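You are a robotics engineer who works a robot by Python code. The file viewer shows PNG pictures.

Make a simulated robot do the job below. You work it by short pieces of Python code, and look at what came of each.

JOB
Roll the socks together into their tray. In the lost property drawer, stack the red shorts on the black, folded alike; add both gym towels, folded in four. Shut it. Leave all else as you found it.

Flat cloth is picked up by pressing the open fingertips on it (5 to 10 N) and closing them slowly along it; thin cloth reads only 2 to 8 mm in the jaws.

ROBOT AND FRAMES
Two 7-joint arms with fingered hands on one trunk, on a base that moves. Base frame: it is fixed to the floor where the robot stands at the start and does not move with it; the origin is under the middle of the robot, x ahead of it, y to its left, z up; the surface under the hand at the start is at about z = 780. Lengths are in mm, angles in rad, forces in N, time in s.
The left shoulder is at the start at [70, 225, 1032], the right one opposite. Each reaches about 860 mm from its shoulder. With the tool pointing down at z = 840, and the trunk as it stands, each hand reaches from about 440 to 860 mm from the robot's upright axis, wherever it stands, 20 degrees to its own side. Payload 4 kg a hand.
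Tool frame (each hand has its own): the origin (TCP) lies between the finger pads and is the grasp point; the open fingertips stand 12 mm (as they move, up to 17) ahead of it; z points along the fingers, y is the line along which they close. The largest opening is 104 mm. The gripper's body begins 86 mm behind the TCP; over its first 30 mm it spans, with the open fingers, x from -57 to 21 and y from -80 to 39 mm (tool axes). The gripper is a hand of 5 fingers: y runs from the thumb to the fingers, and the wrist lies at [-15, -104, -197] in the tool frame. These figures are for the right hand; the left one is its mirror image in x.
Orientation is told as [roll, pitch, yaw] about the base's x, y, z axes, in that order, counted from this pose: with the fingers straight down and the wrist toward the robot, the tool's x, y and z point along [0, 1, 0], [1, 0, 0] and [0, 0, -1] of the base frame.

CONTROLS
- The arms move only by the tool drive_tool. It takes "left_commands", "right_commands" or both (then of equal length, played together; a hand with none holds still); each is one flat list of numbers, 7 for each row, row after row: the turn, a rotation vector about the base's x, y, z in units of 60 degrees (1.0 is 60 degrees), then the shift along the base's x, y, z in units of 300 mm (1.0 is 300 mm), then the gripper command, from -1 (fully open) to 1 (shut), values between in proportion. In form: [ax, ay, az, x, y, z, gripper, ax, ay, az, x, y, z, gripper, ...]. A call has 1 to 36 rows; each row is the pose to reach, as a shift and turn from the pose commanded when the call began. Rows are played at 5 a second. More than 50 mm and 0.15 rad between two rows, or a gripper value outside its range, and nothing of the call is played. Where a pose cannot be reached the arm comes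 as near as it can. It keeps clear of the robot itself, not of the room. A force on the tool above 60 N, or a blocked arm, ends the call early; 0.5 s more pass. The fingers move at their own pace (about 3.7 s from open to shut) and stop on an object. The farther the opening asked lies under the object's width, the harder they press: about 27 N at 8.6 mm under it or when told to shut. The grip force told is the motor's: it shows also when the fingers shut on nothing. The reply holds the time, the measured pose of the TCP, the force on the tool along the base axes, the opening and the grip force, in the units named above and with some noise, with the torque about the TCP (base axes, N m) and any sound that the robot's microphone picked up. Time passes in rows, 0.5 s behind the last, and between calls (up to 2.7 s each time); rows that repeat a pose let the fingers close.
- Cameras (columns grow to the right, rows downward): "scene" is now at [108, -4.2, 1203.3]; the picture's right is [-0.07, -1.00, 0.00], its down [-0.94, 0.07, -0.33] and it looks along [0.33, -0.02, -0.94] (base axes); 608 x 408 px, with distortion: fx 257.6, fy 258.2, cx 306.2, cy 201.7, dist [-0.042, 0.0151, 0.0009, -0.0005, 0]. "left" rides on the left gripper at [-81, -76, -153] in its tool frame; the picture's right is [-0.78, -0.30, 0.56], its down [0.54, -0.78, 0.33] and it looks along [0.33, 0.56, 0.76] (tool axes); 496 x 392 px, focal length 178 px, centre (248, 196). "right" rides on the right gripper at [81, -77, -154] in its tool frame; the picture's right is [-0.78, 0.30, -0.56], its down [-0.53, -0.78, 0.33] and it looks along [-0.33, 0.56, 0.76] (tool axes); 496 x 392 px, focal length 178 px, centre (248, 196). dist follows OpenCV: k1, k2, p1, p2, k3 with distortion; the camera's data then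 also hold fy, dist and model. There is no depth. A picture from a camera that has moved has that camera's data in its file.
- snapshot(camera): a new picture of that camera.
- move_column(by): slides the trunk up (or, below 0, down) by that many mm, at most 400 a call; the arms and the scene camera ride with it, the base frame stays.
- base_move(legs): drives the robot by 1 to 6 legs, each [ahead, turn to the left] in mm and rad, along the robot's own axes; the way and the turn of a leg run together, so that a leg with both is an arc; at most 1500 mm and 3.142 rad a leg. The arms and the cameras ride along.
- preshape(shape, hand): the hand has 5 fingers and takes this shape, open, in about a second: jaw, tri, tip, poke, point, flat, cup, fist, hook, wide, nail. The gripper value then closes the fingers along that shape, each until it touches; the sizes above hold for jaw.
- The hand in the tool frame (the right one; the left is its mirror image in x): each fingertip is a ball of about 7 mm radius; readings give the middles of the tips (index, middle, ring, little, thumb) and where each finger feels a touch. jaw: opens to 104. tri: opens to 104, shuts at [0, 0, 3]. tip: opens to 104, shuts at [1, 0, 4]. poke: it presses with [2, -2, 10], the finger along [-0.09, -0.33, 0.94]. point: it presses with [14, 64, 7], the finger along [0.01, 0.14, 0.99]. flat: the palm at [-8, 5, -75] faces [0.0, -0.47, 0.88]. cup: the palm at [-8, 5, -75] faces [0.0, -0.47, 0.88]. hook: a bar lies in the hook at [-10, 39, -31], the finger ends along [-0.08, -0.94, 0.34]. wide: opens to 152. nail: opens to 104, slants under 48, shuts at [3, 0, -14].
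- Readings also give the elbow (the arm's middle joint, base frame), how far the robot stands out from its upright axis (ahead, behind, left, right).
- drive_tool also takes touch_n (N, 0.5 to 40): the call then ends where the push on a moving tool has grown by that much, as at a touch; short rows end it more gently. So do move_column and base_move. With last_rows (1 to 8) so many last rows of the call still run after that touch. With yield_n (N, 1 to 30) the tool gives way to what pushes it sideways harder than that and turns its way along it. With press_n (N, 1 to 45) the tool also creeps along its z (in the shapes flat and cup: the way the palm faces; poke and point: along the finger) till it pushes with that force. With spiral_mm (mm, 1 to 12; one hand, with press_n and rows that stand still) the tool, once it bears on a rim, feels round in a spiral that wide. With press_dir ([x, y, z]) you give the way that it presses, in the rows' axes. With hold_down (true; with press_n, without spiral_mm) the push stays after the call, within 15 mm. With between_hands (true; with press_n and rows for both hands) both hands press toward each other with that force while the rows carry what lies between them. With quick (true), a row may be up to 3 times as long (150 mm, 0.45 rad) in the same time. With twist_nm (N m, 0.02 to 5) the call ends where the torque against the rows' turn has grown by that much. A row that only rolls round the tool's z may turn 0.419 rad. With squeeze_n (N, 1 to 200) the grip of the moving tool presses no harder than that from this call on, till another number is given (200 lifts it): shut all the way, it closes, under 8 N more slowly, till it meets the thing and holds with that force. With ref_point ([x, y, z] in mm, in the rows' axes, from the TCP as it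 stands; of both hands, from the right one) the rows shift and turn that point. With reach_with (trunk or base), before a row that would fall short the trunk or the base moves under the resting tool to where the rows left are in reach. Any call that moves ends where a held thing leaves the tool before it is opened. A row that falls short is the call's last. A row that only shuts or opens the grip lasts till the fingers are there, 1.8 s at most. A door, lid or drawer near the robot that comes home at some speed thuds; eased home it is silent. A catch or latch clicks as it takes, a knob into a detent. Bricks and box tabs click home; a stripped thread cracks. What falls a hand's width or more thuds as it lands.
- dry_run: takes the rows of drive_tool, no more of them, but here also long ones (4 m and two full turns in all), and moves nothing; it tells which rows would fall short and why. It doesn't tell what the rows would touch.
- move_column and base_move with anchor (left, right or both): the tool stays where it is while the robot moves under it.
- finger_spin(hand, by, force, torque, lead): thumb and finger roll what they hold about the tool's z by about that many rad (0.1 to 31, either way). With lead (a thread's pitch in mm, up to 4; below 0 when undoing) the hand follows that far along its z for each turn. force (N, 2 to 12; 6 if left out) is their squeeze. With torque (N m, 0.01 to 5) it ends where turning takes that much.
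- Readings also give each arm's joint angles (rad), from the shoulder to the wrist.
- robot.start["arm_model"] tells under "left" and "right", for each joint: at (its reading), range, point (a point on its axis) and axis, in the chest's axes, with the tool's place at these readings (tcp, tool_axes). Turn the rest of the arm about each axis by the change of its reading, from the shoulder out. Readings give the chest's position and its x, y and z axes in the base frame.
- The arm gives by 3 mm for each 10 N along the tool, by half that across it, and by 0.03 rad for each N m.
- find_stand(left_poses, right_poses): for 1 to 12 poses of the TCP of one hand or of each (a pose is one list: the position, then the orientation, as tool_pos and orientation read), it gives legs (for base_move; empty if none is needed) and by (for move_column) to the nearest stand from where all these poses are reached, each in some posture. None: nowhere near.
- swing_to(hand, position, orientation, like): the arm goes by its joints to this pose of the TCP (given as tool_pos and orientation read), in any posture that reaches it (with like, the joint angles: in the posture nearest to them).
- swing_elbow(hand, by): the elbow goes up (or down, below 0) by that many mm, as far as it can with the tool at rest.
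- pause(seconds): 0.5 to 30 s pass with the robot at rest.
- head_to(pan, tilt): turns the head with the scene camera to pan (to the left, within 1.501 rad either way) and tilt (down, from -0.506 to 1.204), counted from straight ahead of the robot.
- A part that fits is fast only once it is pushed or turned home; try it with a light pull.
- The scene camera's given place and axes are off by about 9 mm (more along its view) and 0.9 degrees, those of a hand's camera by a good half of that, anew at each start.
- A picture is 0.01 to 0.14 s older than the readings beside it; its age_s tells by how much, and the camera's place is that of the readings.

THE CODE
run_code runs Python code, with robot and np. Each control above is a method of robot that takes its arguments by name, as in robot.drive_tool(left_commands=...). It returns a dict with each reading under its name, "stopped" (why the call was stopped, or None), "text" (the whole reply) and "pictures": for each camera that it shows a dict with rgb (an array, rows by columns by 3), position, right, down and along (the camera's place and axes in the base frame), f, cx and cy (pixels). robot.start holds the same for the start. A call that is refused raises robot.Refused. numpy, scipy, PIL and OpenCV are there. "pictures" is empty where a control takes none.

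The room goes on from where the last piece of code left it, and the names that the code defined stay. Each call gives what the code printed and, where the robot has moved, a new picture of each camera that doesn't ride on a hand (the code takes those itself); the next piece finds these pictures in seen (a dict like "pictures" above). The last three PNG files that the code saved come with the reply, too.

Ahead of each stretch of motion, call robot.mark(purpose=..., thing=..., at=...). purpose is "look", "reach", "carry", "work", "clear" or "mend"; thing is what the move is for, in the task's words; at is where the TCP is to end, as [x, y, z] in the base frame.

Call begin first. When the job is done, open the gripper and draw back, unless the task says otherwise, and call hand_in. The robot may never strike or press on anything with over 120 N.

Request:
begin()

```text
The code runs in /workdir/runs/start0.
time_s: 0.0
left_tool_pos: [535.6, 255.1, 879.0]
left_orientation: [0.0, 0.0, 0.002]
left_force: [0.0, 0.0, 0.0]
left_moment: [0.0, 0.0, 0.0]
left_grip_width: 103.8
left_grip_force: 0.1
left_shape: jaw
left_fingertips: [[-5.9, 58.1, 2.7], [10.7, 59.2, 4.5], [28.4, 60.2, 0.8], [42.7, 57.1, -18.9], [-0.2, -58.5, 1.8]]
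left_joint angles: [0.918, 0.853, -0.578, 2.051, 0.866, -1.712, 0.738]
left_elbow: [259.0, 466.0, 908.1]
right_tool_pos: [558.5, -246.2, 878.3]
right_orientation: [0.0, 0.002, 0.0]
right_force: [0.0, 0.0, 0.0]
right_moment: [0.0, 0.0, 0.0]
right_grip_width: 103.8
right_grip_force: 0.0
right_shape: jaw
right_fingertips: [[6.0, 58.1, 3.0], [-9.6, 58.8, 3.5], [-27.9, 58.7, 0.0], [-42.8, 57.1, -18.7], [0.2, -60.1, 1.7]]
right_joint angles: [1.25, 0.967, -1.025, 1.967, 0.998, -1.489, 0.876]
right_elbow: [264.0, -487.0, 978.0]
trunk travel left (down, up): [-527.0, 413.0]
robot x, y, heading: [2.2, 2.1, -0.004]
stands out: [640.0, 270.0, 550.0, 560.0]
chest position: [0.2, 0.0, 1031.8]
chest axes: [[1.0, 0.0, -0.0002], [0.0, 1.0, 0.0], [0.0002, 0.0, 1.0]]
head pan, tilt: [-0.073, 1.229]
at 0 s; pictures: scene
```

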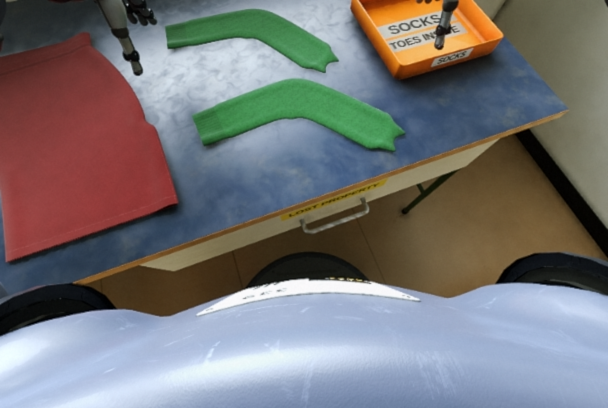

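```python
import numpy as np, cv2, os, json
from PIL import Image
print(robot.start.keys())
for k,v in robot.start.items():
    if k not in ('pictures','text'): print(k, v)
print({k:(v if k!='rgb' else v.shape) for k,v in robot.start['pictures']['scene'].items()})
def save(p,name,s=2):
    im=Image.fromarray(p['rgb'] if isinstance(p,dict) else p)
    im=im.resize((int(im.width*s),int(im.height*s)),Image.LANCZOS); im.save(name)
P={}
for c in ['scene','left','right']:
    r=robot.snapshot(camera=c); P[c]=r['pictures'][c]; save(P[c],c+'.png')
    print({k:(v if k!='rgb' else v.shape) for k,v in P[c].items()})
print([m for m in dir(robot) if not m.startswith('_')])
```

```text
dict_keys(['stopped', 'text', 'time_s', 'left_tool_pos', 'left_orientation', 'left_force', 'left_moment', 'left_grip_width', 'left_grip_force', 'left_shape', 'left_fingertips', 'left_joint angles', 'left_elbow', 'right_tool_pos', 'right_orientation', 'right_force', 'right_moment', 'right_grip_width', 'right_grip_force', 'right_shape', 'right_fingertips', 'right_joint angles', 'right_elbow', 'trunk travel left (down, up)', 'robot x, y, heading', 'stands out', 'chest position', 'chest axes', 'head pan, tilt', 'pictures', 'arm_model'])
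stopped None
time_s 0.0
left_tool_pos [535.6, 255.1, 879.0]
left_orientation [0.0, 0.0, 0.002]
left_force [0.0, 0.0, 0.0]
left_moment [0.0, 0.0, 0.0]
left_grip_width 103.8
left_grip_force 0.1
left_shape jaw
left_fingertips [[-5.9, 58.1, 2.7], [10.7, 59.2, 4.5], [28.4, 60.2, 0.8], [42.7, 57.1, -18.9], [-0.2, -58.5, 1.8]]
left_joint angles [0.918, 0.853, -0.578, 2.051, 0.866, -1.712, 0.738]
left_elbow [259.0, 466.0, 908.1]
right_tool_pos [558.5, -246.2, 878.3]
right_orientation [0.0, 0.002, 0.0]
right_force [0.0, 0.0, 0.0]
right_moment [0.0, 0.0, 0.0]
right_grip_width 103.8
right_grip_force 0.0
right_shape jaw
right_fingertips [[6.0, 58.1, 3.0], [-9.6, 58.8, 3.5], [-27.9, 58.7, 0.0], [-42.8, 57.1, -18.7], [0.2, -60.1, 1.7]]
right_joint angles [1.25, 0.967, -1.025, 1.967, 0.998, -1.489, 0.876]
right_elbow [264.0, -487.0, 978.0]
trunk travel left (down, up) [-527.0, 413.0]
robot x, y, heading [2.2, 2.1, -0.004]
stands out [640.0, 270.0, 550.0, 560.0]
chest position [0.2, 0.0, 1031.8]
chest axes [[1.0, 0.0, -0.0002], [0.0, 1.0, 0.0], [0.0002, 0.0, 1.0]]
head pan, tilt [-0.073, 1.229]
arm_model {'left': {'at': [0.91769, 0.85329, -0.57788, 2.05076, 0.86621, -1.71287, 0.73897], 'range': [[-1.15192, 2.96706], [-0.40143, 2.56563], [-2.56563, 2.56563], [0.03491, 2.51327], [-2.86234, 2.86234], [-2.00713, 2.00713], [-3.00197, 3.00197]], 'point': [[69.8, 155.0, 0.1], [69.8, 225.0, 0.1], [121.5, 299.6, -39.5], [258.9, 466.5, -123.4], [325.5, 410.4, -71.8], [430.9, 269.9, 44.7], [464.0, 270.0, 0.8]], 'axis': [[0.0, -1.0, 0.0], [0.6075, 0.0, 0.7943], [-0.5222, -0.7535, 0.3994], [0.1695, -0.5507, -0.8173], [-0.5001, 0.6665, -0.5528], [-0.5372, -0.7395, -0.4056], [-0.6015, -0.0012, 0.7988]], 'slides': [False, False, False, False, False, False, False], 'tcp': [535.3, 255.1, -152.6], 'tool_axes':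 [[-0.0011, 1.0, 0.0006], [1.0, 0.0011, -0.0003], [-0.0003, 0.0006, -1.0]]}, 'right': {'at': [1.25, 0.96744, -1.02503, 1.96699, 0.99833, -1.48946, 0.87563], 'range': [[-1.15192, 2.96706], [-0.40143, 2.56563], [-2.56563, 2.56563], [0.03491, 2.51327], [-2.86234, 2.86234], [-2.00713, 2.00713], [-3.00197, 3.00197]], 'point': [[69.8, -155.0, 0.1], [69.8, -225.0, 0.1], [123.1, -306.5, -17.6], [264.2, -487.0, -53.5], [336.0, -422.6, -23.1], [453.9, -261.3, 44.1], [487.0, -261.3, 0.2]], 'axis': [[0.0, -1.0, 0.0], [-0.3151, 0.0, -0.9491], [0.5385, -0.8234, -0.1788], [-0.1363, -0.2946, 0.9459], [0.5592, 0.7652, 0.3189], [0.6135, -0.6407, 0.4616], [0.6011, -0.0002, -0.7992]], 'slides': [False, False, False, False, False, False, False], 'tcp': [558.2, -246.3, -153.2], 'tool_axes': [[0.0003, 1.0, 0.0001], [1.0, -0.0003, -0.0009], [-0.0009, 0.0001, -1.0]]}}
{'position': array([ 108. ,   -4.2, 1203.3]), 'right': array([-0.0728, -0.9974,  0.    ]), 'down': array([-0.9397,  0.0685, -0.3349]), 'along': array([ 0.334 , -0.0244, -0.9422]), 'f': 257.6, 'cx': 306.2, 'cy': 201.7, 'fy': 258.2, 'dist': array([-0.042 ,  0.0151,  0.0009, -0.0005,  0.    ]), 'model': 'radial', 'age_s': 0.054, 'rgb': (408, 608, 3)}
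{'position': array([ 108. ,   -4.2, 1203.3]), 'right': array([-0.0728, -0.9974,  0.    ]), 'down': array([-0.9397,  0.0685, -0.3349]), 'along': array([ 0.334 , -0.0244, -0.9422]), 'f': 257.6, 'cx': 306.2, 'cy': 201.7, 'fy': 258.2, 'dist': array([-0.042 ,  0.0151,  0.0009, -0.0005,  0.    ]), 'model': 'radial', 'age_s': 0.054, 'rgb': (408, 608, 3)}
{'position': array([ 460.9,  174.8, 1032.4]), 'right': array([-0.2969, -0.7768, -0.5554]), 'down': array([-0.7779,  0.534 , -0.3311]), 'along': array([ 0.5538,  0.3338, -0.7629]), 'f': 177.6, 'cx': 248.0, 'cy': 196.0, 'age_s': 0.046, 'rgb': (392, 496, 3)}
{'position': array([ 480.5, -164. , 1033.4]), 'right': array([ 0.297 , -0.7756,  0.5571]), 'down': array([-0.7783, -0.5345, -0.3293]), 'along': array([ 0.5532, -0.3358, -0.7625]), 'f': 177.6, 'cx': 248.0, 'cy': 196.0, 'age_s': 0.048, 'rgb': (392, 496, 3)}
['Refused', 'start']
at 0 s; pictures: scene.png, left.png, right.png
```

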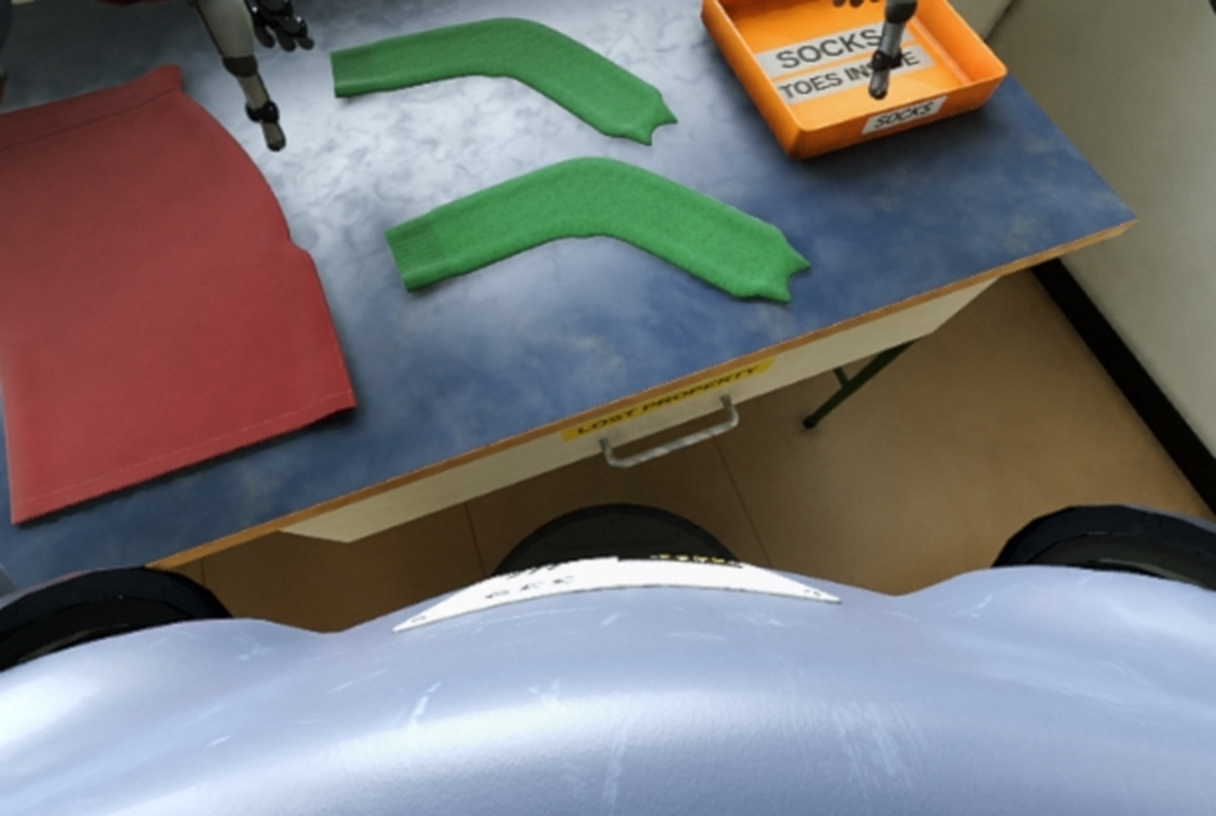

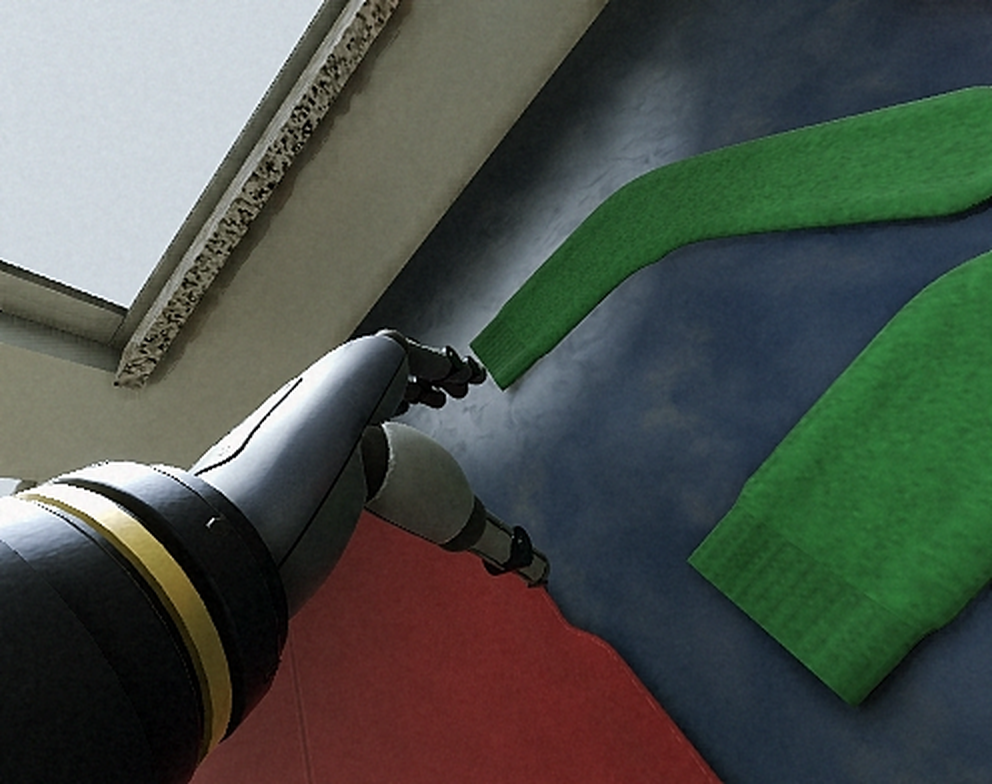

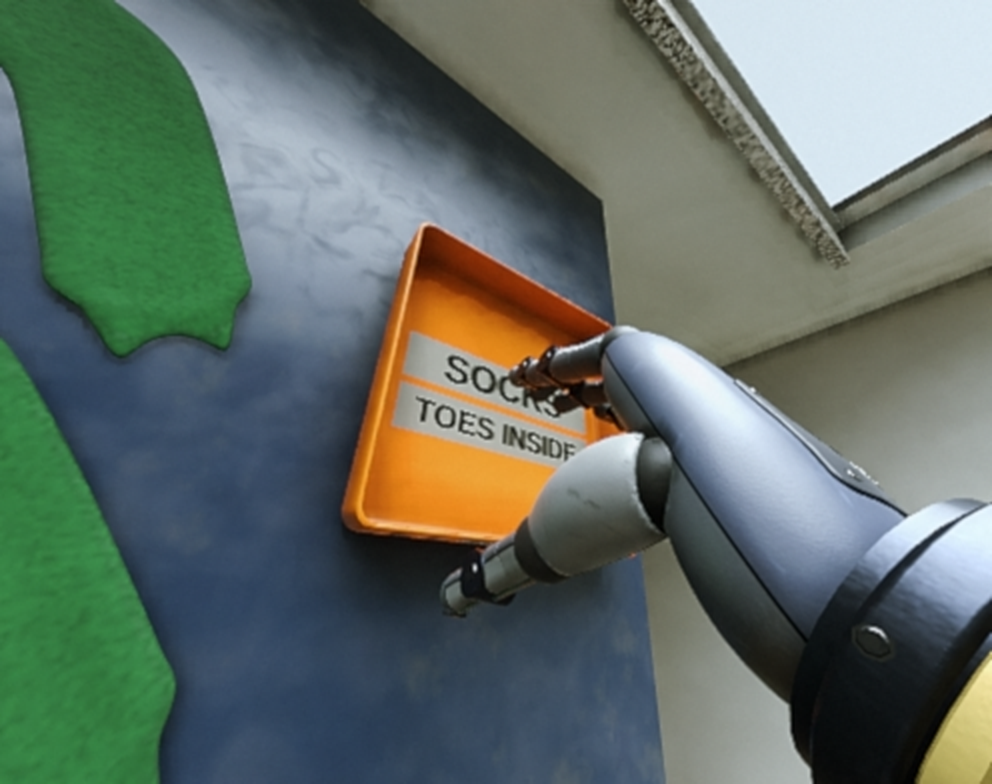

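```python
robot.mark(purpose="look", thing="table with shorts and towels", at=[535.6,255.1,879.0])
r=robot.head_to(pan=0.0,tilt=0.75); print(r['text'][:200])
P['s1']=robot.snapshot(camera='scene')['pictures']['scene']; save(P['s1'],'s1.png')
r=robot.head_to(pan=0.9,tilt=0.75)
P['s2']=robot.snapshot(camera='scene')['pictures']['scene']; save(P['s2'],'s2.png')
for k in ['s1','s2']: print({a:b for a,b in P[k].items() if a!='rgb'})
```

```text
time_s: 1.3
left_tool_pos: [535.6, 255.1, 879.0]
left_orientation: [0.0, 0.0, 0.002]
left_force: [0.0, 0.0, 0.0]
left_moment: [0.0, 0.0, 0.01]
left_grip_width: 103.8
left_grip_force: 0.1
left_shape: j
{'position': array([ 1.4240e+02, -1.0000e-01,  1.2399e+03]), 'right': array([-0.0013, -1.    ,  0.    ]), 'down': array([-0.6824,  0.0009, -0.731 ]), 'along': array([ 0.731 , -0.0009, -0.6824]), 'f': 257.6, 'cx': 306.2, 'cy': 201.7, 'fy': 258.2, 'dist': array([-0.042 ,  0.0151,  0.0009, -0.0005,  0.    ]), 'model': 'radial', 'age_s': 0.039}
{'position': array([ 107.4,   72.3, 1240. ]), 'right': array([ 7.839e-01, -6.209e-01, -1.000e-04]), 'down': array([-0.4237, -0.5347, -0.7311]), 'along': array([ 0.4539,  0.5732, -0.6822]), 'f': 257.6, 'cx': 306.2, 'cy': 201.7, 'fy': 258.2, 'dist': array([-0.042 ,  0.0151,  0.0009, -0.0005,  0.    ]), 'model': 'radial', 'age_s': 0.036}
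at 3 s; pictures: scene, s1.png, s2.png
```

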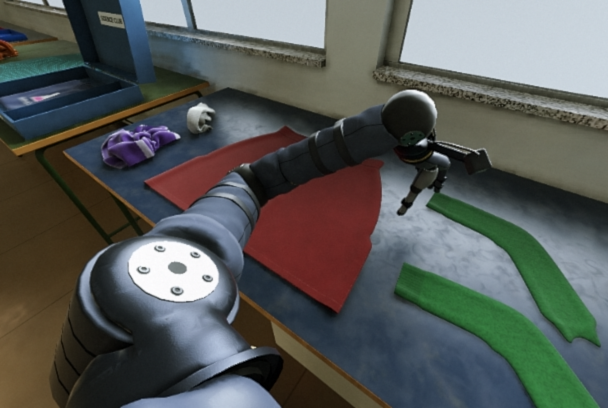

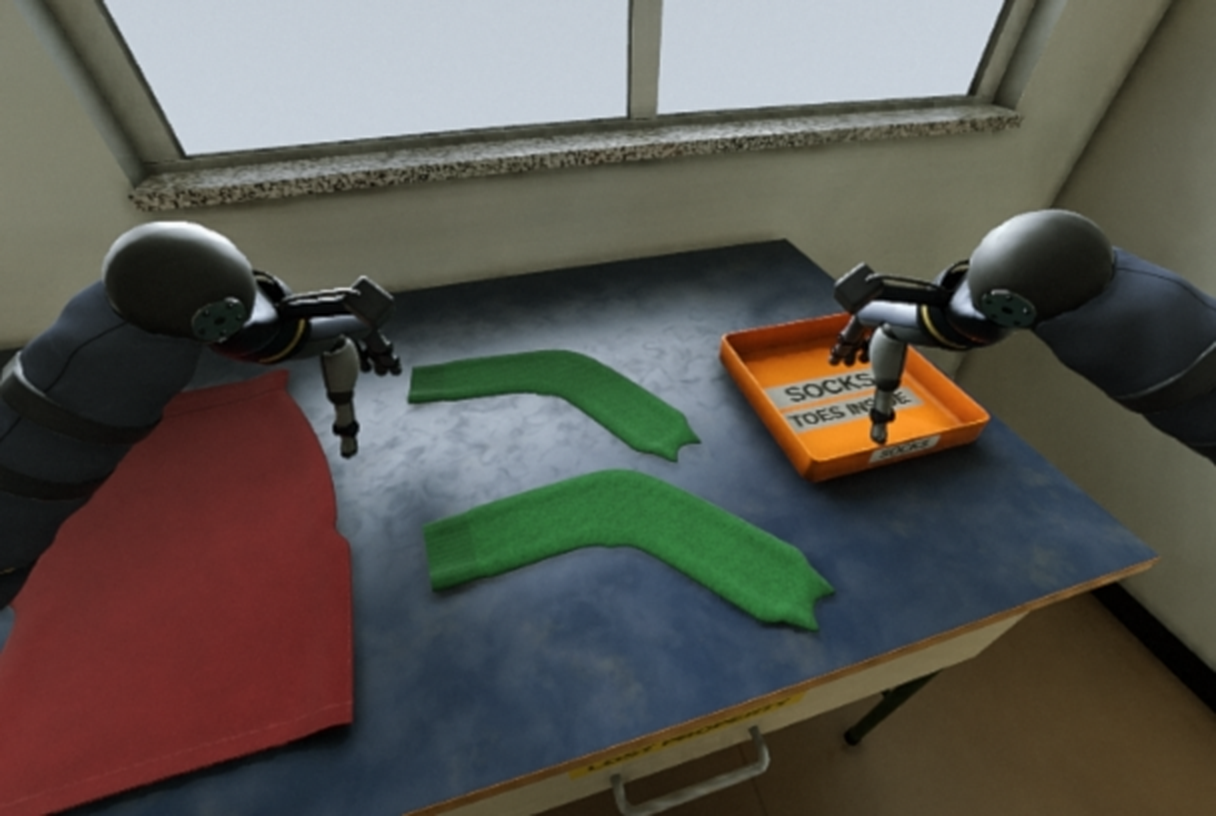

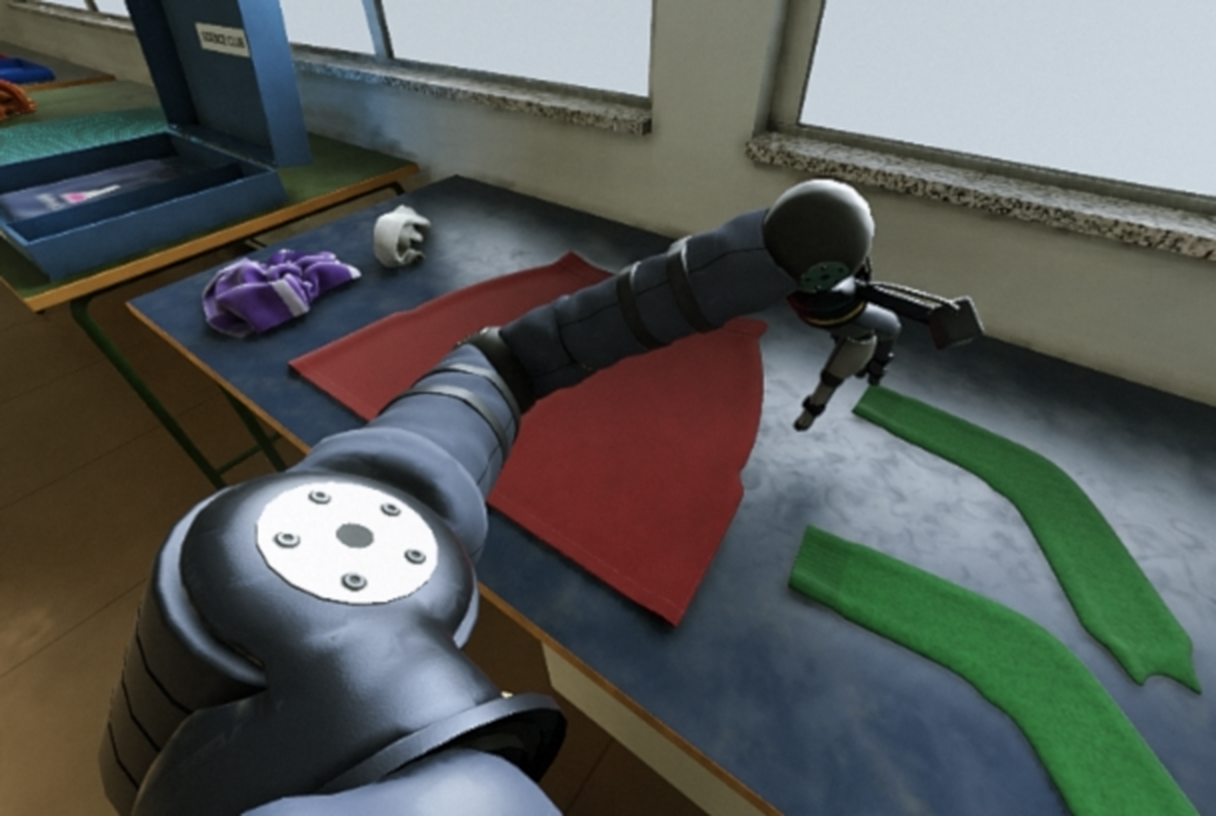

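```python
def crop(p,box,name,s=6):
    im=Image.fromarray(p['rgb']).crop(box); im=im.resize((int(im.width*s),int(im.height*s)),Image.BICUBIC); im.save(name)
crop(P['s2'],(40,70,260,210),'c1.png',6)
def proj(p,X):
    X=np.asarray(X,float); d=X-np.array(p['position'])
    z=d@np.array(p['along']); x=(d@np.array(p['right']))/z; y=(d@np.array(p['down']))/z
    if 'dist' in p and p['dist'] is not None:
        k1,k2,p1,p2,k3=p['dist']; r2=x*x+y*y; f=1+k1*r2+k2*r2*r2+k3*r2**3
        x,y=x*f+2*p1*x*y+p2*(r2+2*x*x), y*f+p1*(r2+2*y*y)+2*p2*x*y
    u=p['cx']+p['f']*x; v=p['cy']+p.get('fy',p['f'])*y
    return np.stack([np.where(z>1,u,-1e4),np.where(z>1,v,-1e4)],-1)
def ray(p,u,v):
    K=np.array([[p['f'],0,p['cx']],[0,p.get('fy',p['f']),p['cy']],[0,0,1]])
    d=np.array(p['dist'],float) if 'dist' in p else np.zeros(5)
    x,y=cv2.undistortPoints(np.array([[[u,v]]],float),K,d)[0,0]
    r=x*np.array(p['right'])+y*np.array(p['down'])+np.array(p['along']); return r/np.linalg.norm(r)
def onz(p,u,v,z=780):
    r=ray(p,u,v); o=np.array(p['position']); return o+r*(z-o[2])/r[2]
def tri(obs):
    A=np.zeros((3,3)); b=np.zeros(3)
    for p,u,v in obs:
        r=ray(p,u,v); M=np.eye(3)-np.outer(r,r); A+=M; b+=M@np.array(p['position'])
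    X=np.linalg.solve(A,b)
    return X,[np.round(proj(p,X)-[u,v],1) for p,u,v in obs]
def top(p,x0,x1,y0,y1,z=780,s=1.0,name=None,grid=100):
    xs=np.arange(x1,x0,-1/s); ys=np.arange(y1,y0,-1/s)
    X,Y=np.meshgrid(xs,ys,indexing='ij')
    uv=proj(p,np.stack([X,Y,np.full_like(X,z)],-1)).astype(np.float32)
    im=cv2.remap(p['rgb'],uv[...,0],uv[...,1],cv2.INTER_CUBIC)
    if grid:
        ov=im.copy()
        for x in range(int(np.ceil(x0/grid))*grid,int(x1)+1,grid):
            r=int((x1-x)*s); cv2.line(ov,(0,r),(im.shape[1],r),(255,255,0),1); cv2.putText(im,str(x),(2,r-2),0,0.4,(255,255,0),1)
        for y in range(int(np.ceil(y0/grid))*grid,int(y1)+1,grid):
            c=int((y1-y)*s); cv2.line(ov,(c,0),(c,im.shape[0]),(255,255,0),1); cv2.putText(im,str(y),(c+2,12),0,0.4,(255,255,0),1)
        im=cv2.addWeighted(im,0.75,ov,0.25,0)
    if name: Image.fromarray(im).save(name)
    return im
top(P['s1'],100,1100,-650,700,name='t1.png');top(P['s2'],-100,1100,-100,1500,s=0.9,name='t2.png');
```

```text
at 3 s; pictures: c1.png, t1.png, t2.png
```

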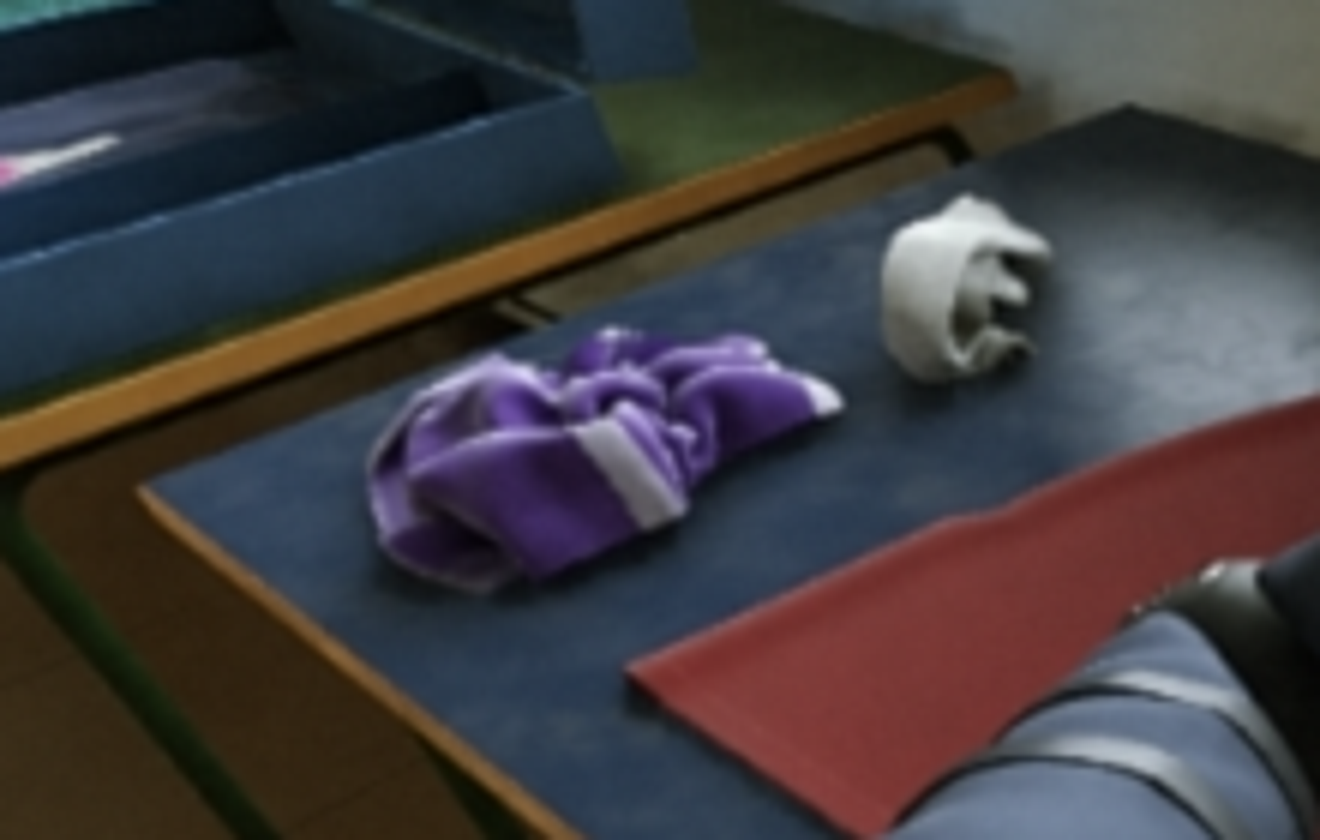

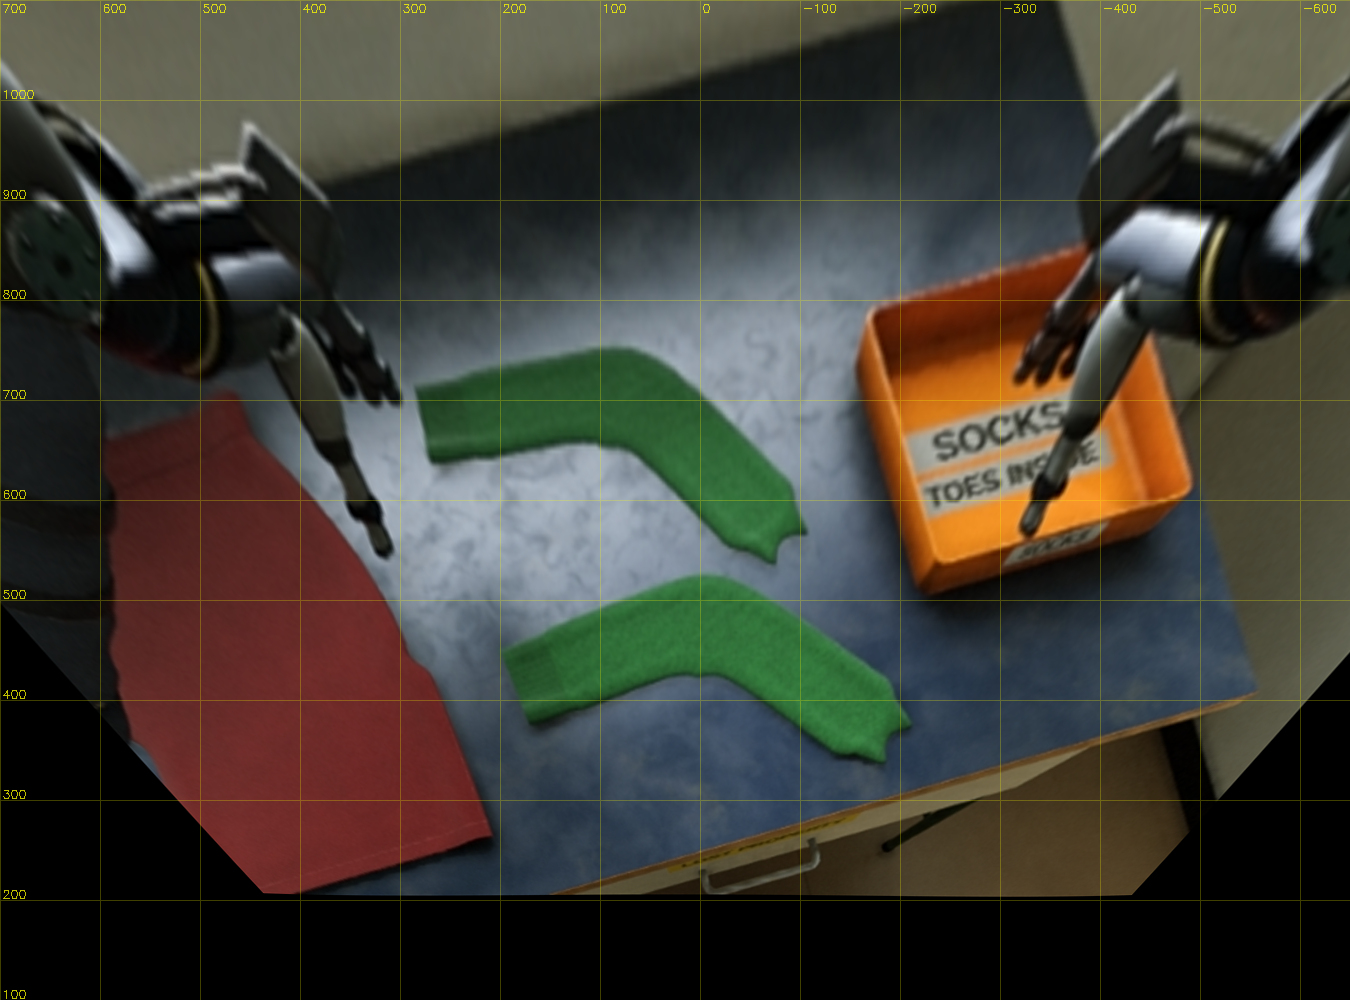

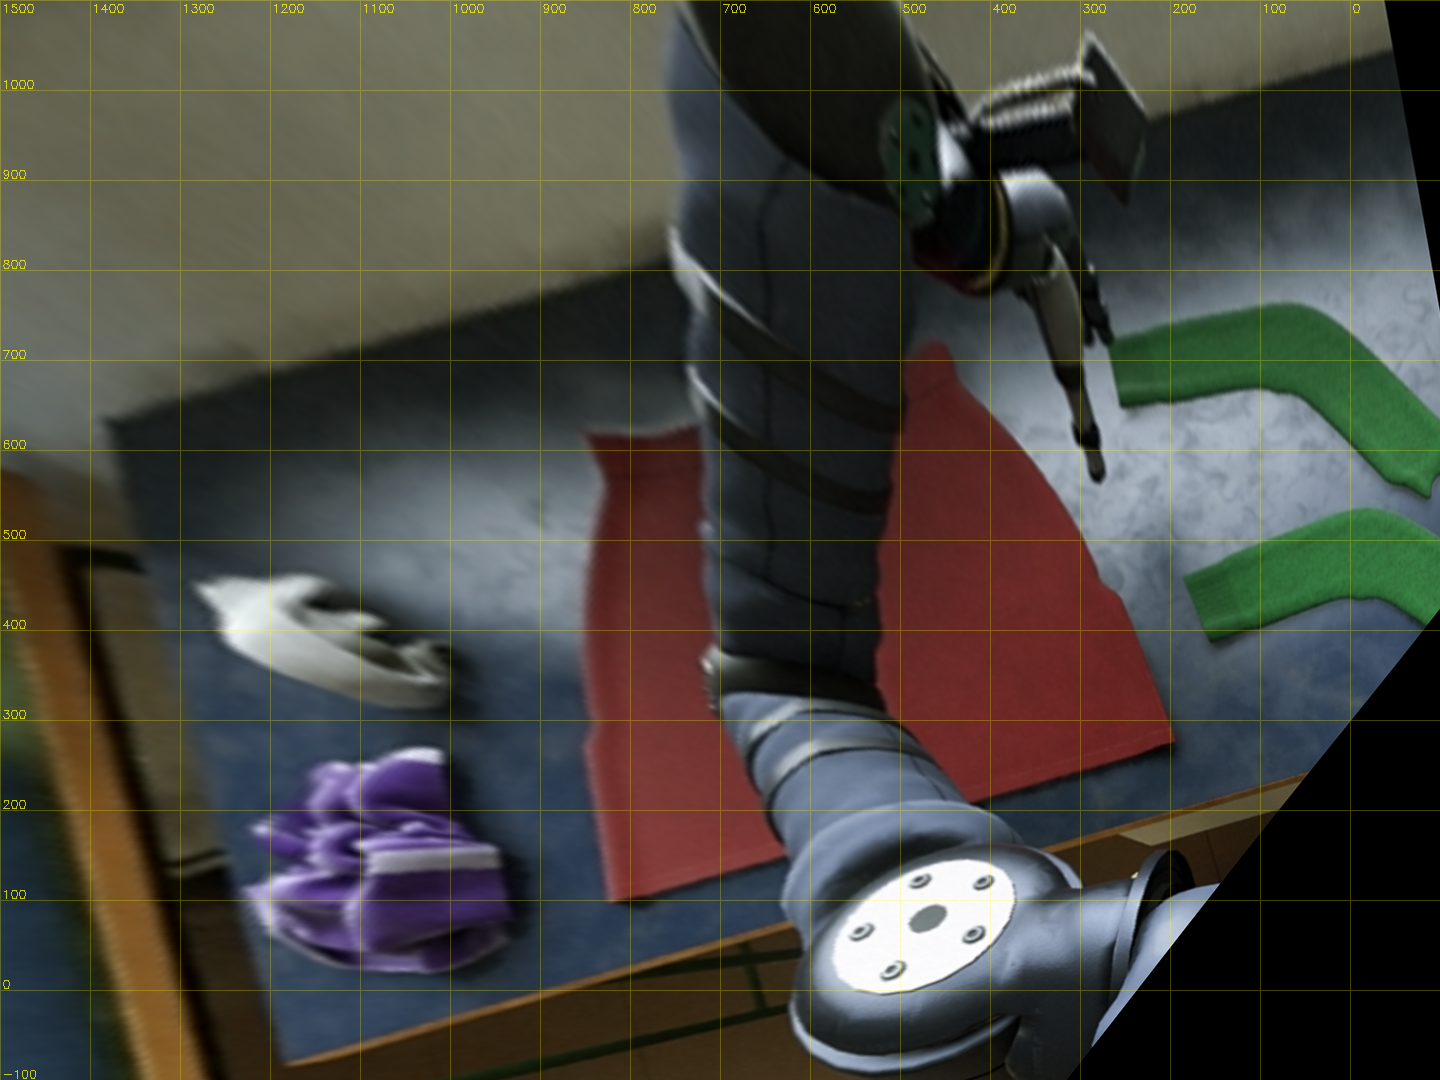

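```python
robot.mark(purpose="look", thing="gym towels and free floor", at=[535.6,255.1,879.0])
def snap(c='scene'):
    return robot.snapshot(camera=c)['pictures'][c]
r=robot.head_to(pan=1.5,tilt=0.45)
P['s3']=snap(); save(P['s3'],'s3.png')
r=robot.head_to(pan=-1.2,tilt=0.6)
P['s4']=snap(); save(P['s4'],'s4.png')
crop(P['s3'],(230,150,450,290),'c1.png',6)
```

```text
at 7 s; pictures: scene, s3.png, s4.png, c1.png
```

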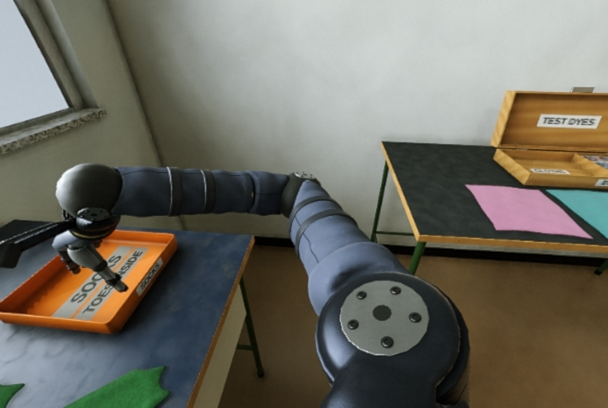

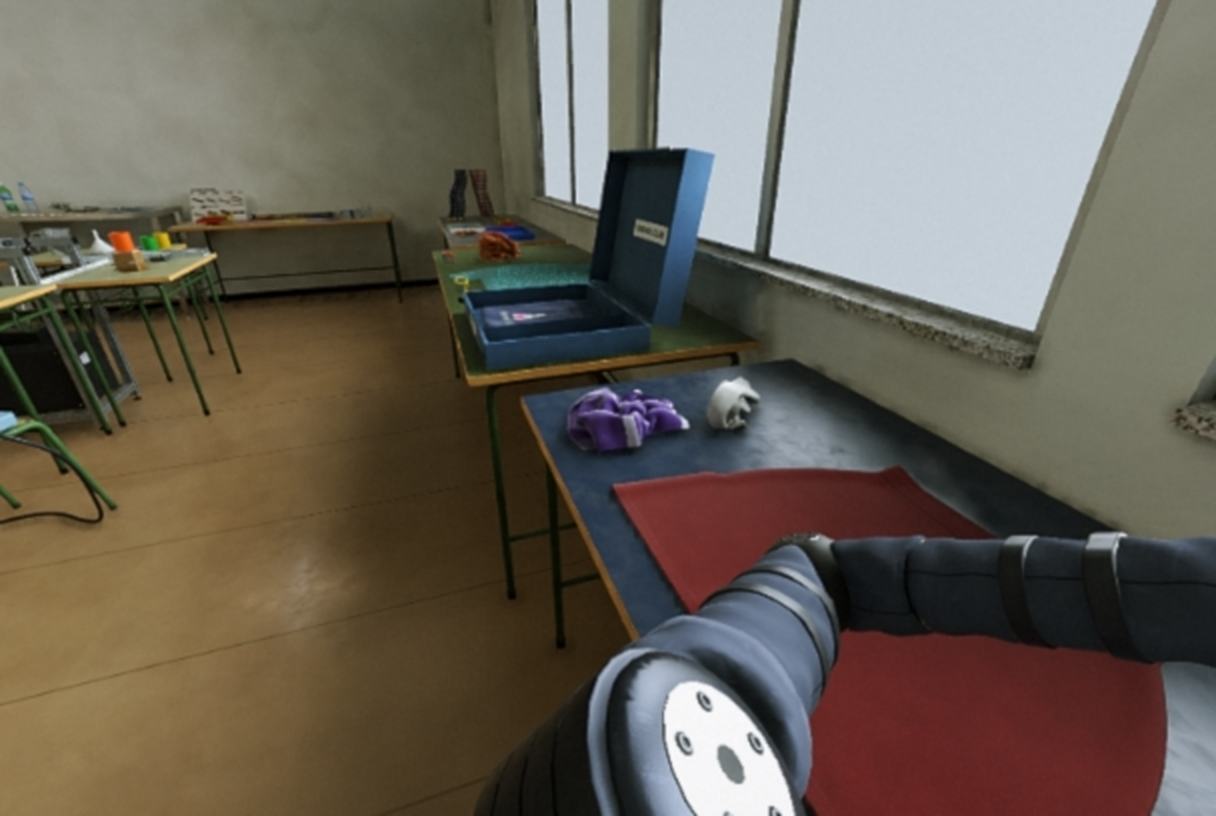

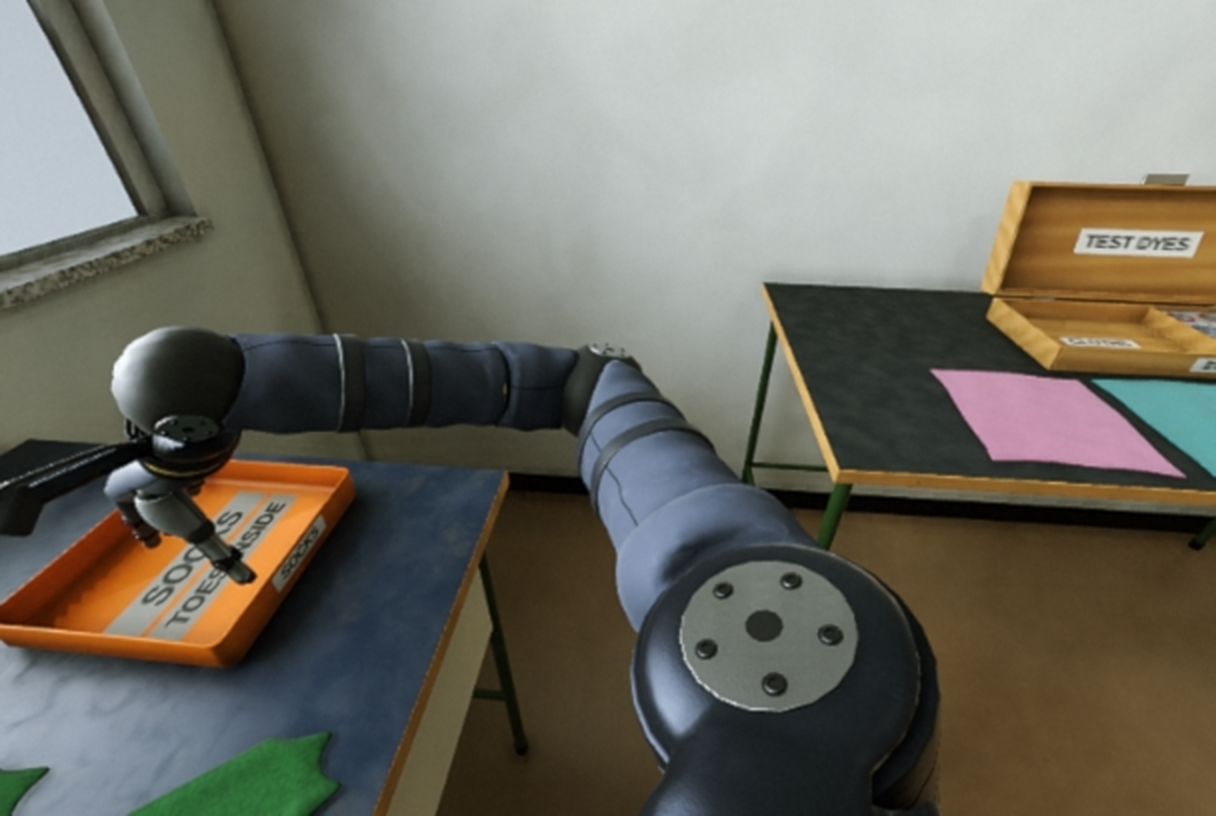

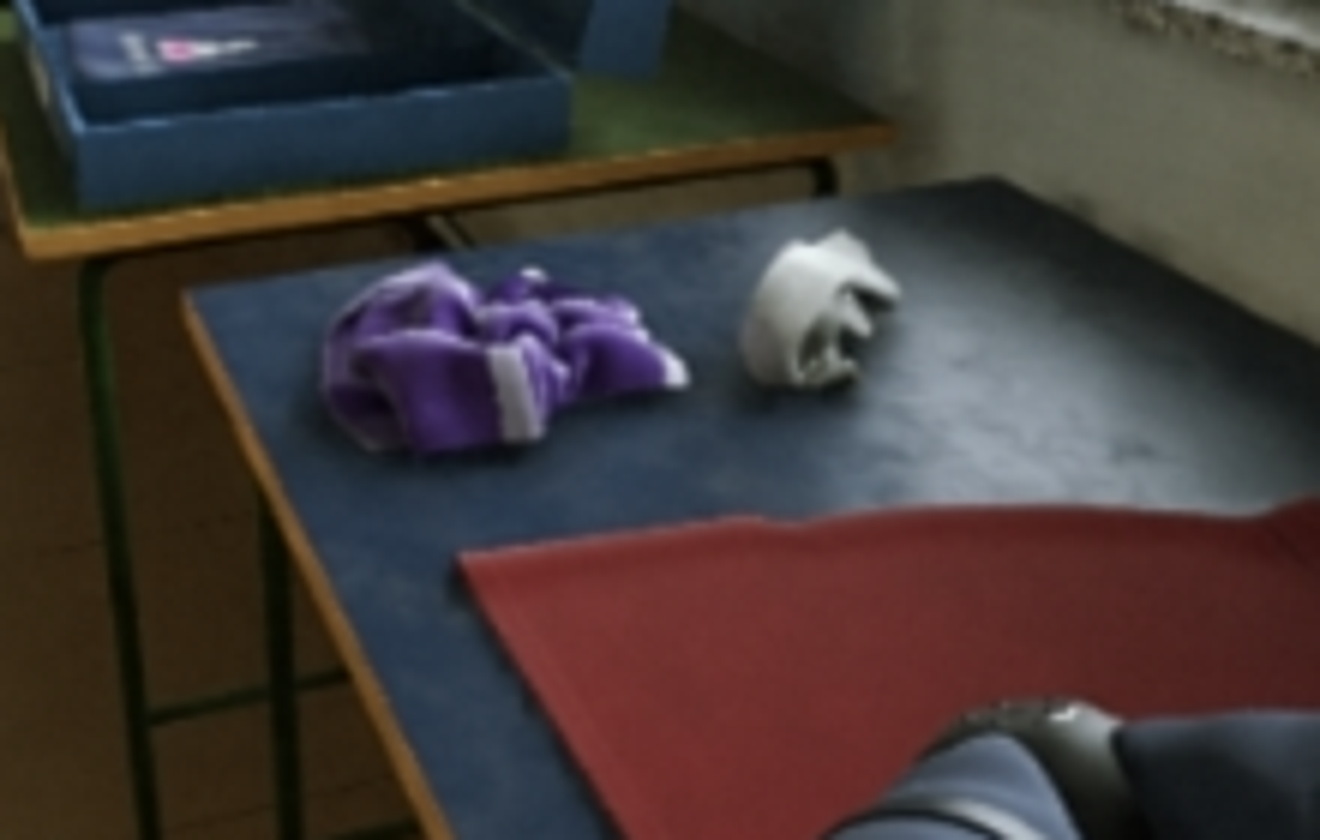

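```python
from scipy.spatial.transform import Rotation as Rot
from scipy.optimize import least_squares
from scipy.spatial import cKDTree
print('black table corners',onz(P['s4'],419,236),onz(P['s4'],382,142),onz(P['s4'],607,246))
print('wall foot',onz(P['s4'],430,255,0),onz(P['s4'],600,268,0),onz(P['s4'],270,246,0))
def green_mask(p,up=4):
    im=cv2.resize(p['rgb'],None,fx=up,fy=up,interpolation=cv2.INTER_CUBIC).astype(np.float32)
    im=cv2.GaussianBlur(im,(0,0),2)
    g=(im[...,1]-0.5*(im[...,0]+im[...,2]))/(im.sum(-1)/3+10)
    return g
for k in ['scene','s1','s2','left','right']:
    g=green_mask(P[k]); print(k,np.percentile(g,[50,80,90,95,99]))
ims=[]
for k in ['scene','s1','s2','left','right']:
    g=green_mask(P[k]); ims.append(cv2.resize(np.clip(g*300,0,255).astype(np.uint8),(608,408)))
ims.append(ims[0]*0)
Image.fromarray(np.vstack([np.hstack(ims[:2]),np.hstack(ims[2:4]),np.hstack(ims[4:])])).save('g.png')
crop(P['s1'],(140,160,220,240),'c1.png',10)
crop(P['s1'],(400,155,480,235),'c2.png',10)
```

```text
black table corners [ -13.14697731 -694.3268302   780.        ] [  174.20295846 -1360.29879304   780.        ] [-489.04728153 -834.69189739  780.        ]
wall foot [ -250.21471442 -1511.91225389     0.        ] [-1280.53926937 -1783.46138638     0.        ] [  784.89623487 -1204.87763844     0.        ]
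scene [-0.01343874  0.06311777  0.08427374  0.34086809  0.63093459]
s1 [0.03126509 0.08684568 0.10093436 0.19314413 0.72833204]
s2 [0.02495298 0.07722126 0.10851348 0.60315457 0.70978697]
left [0.02088414 0.11040968 0.69308154 0.74084699 0.77871882]
right [0.02718678 0.08926314 0.65686514 0.71859753 0.74107838]
at 7 s; pictures: g.png, c1.png, c2.png
```

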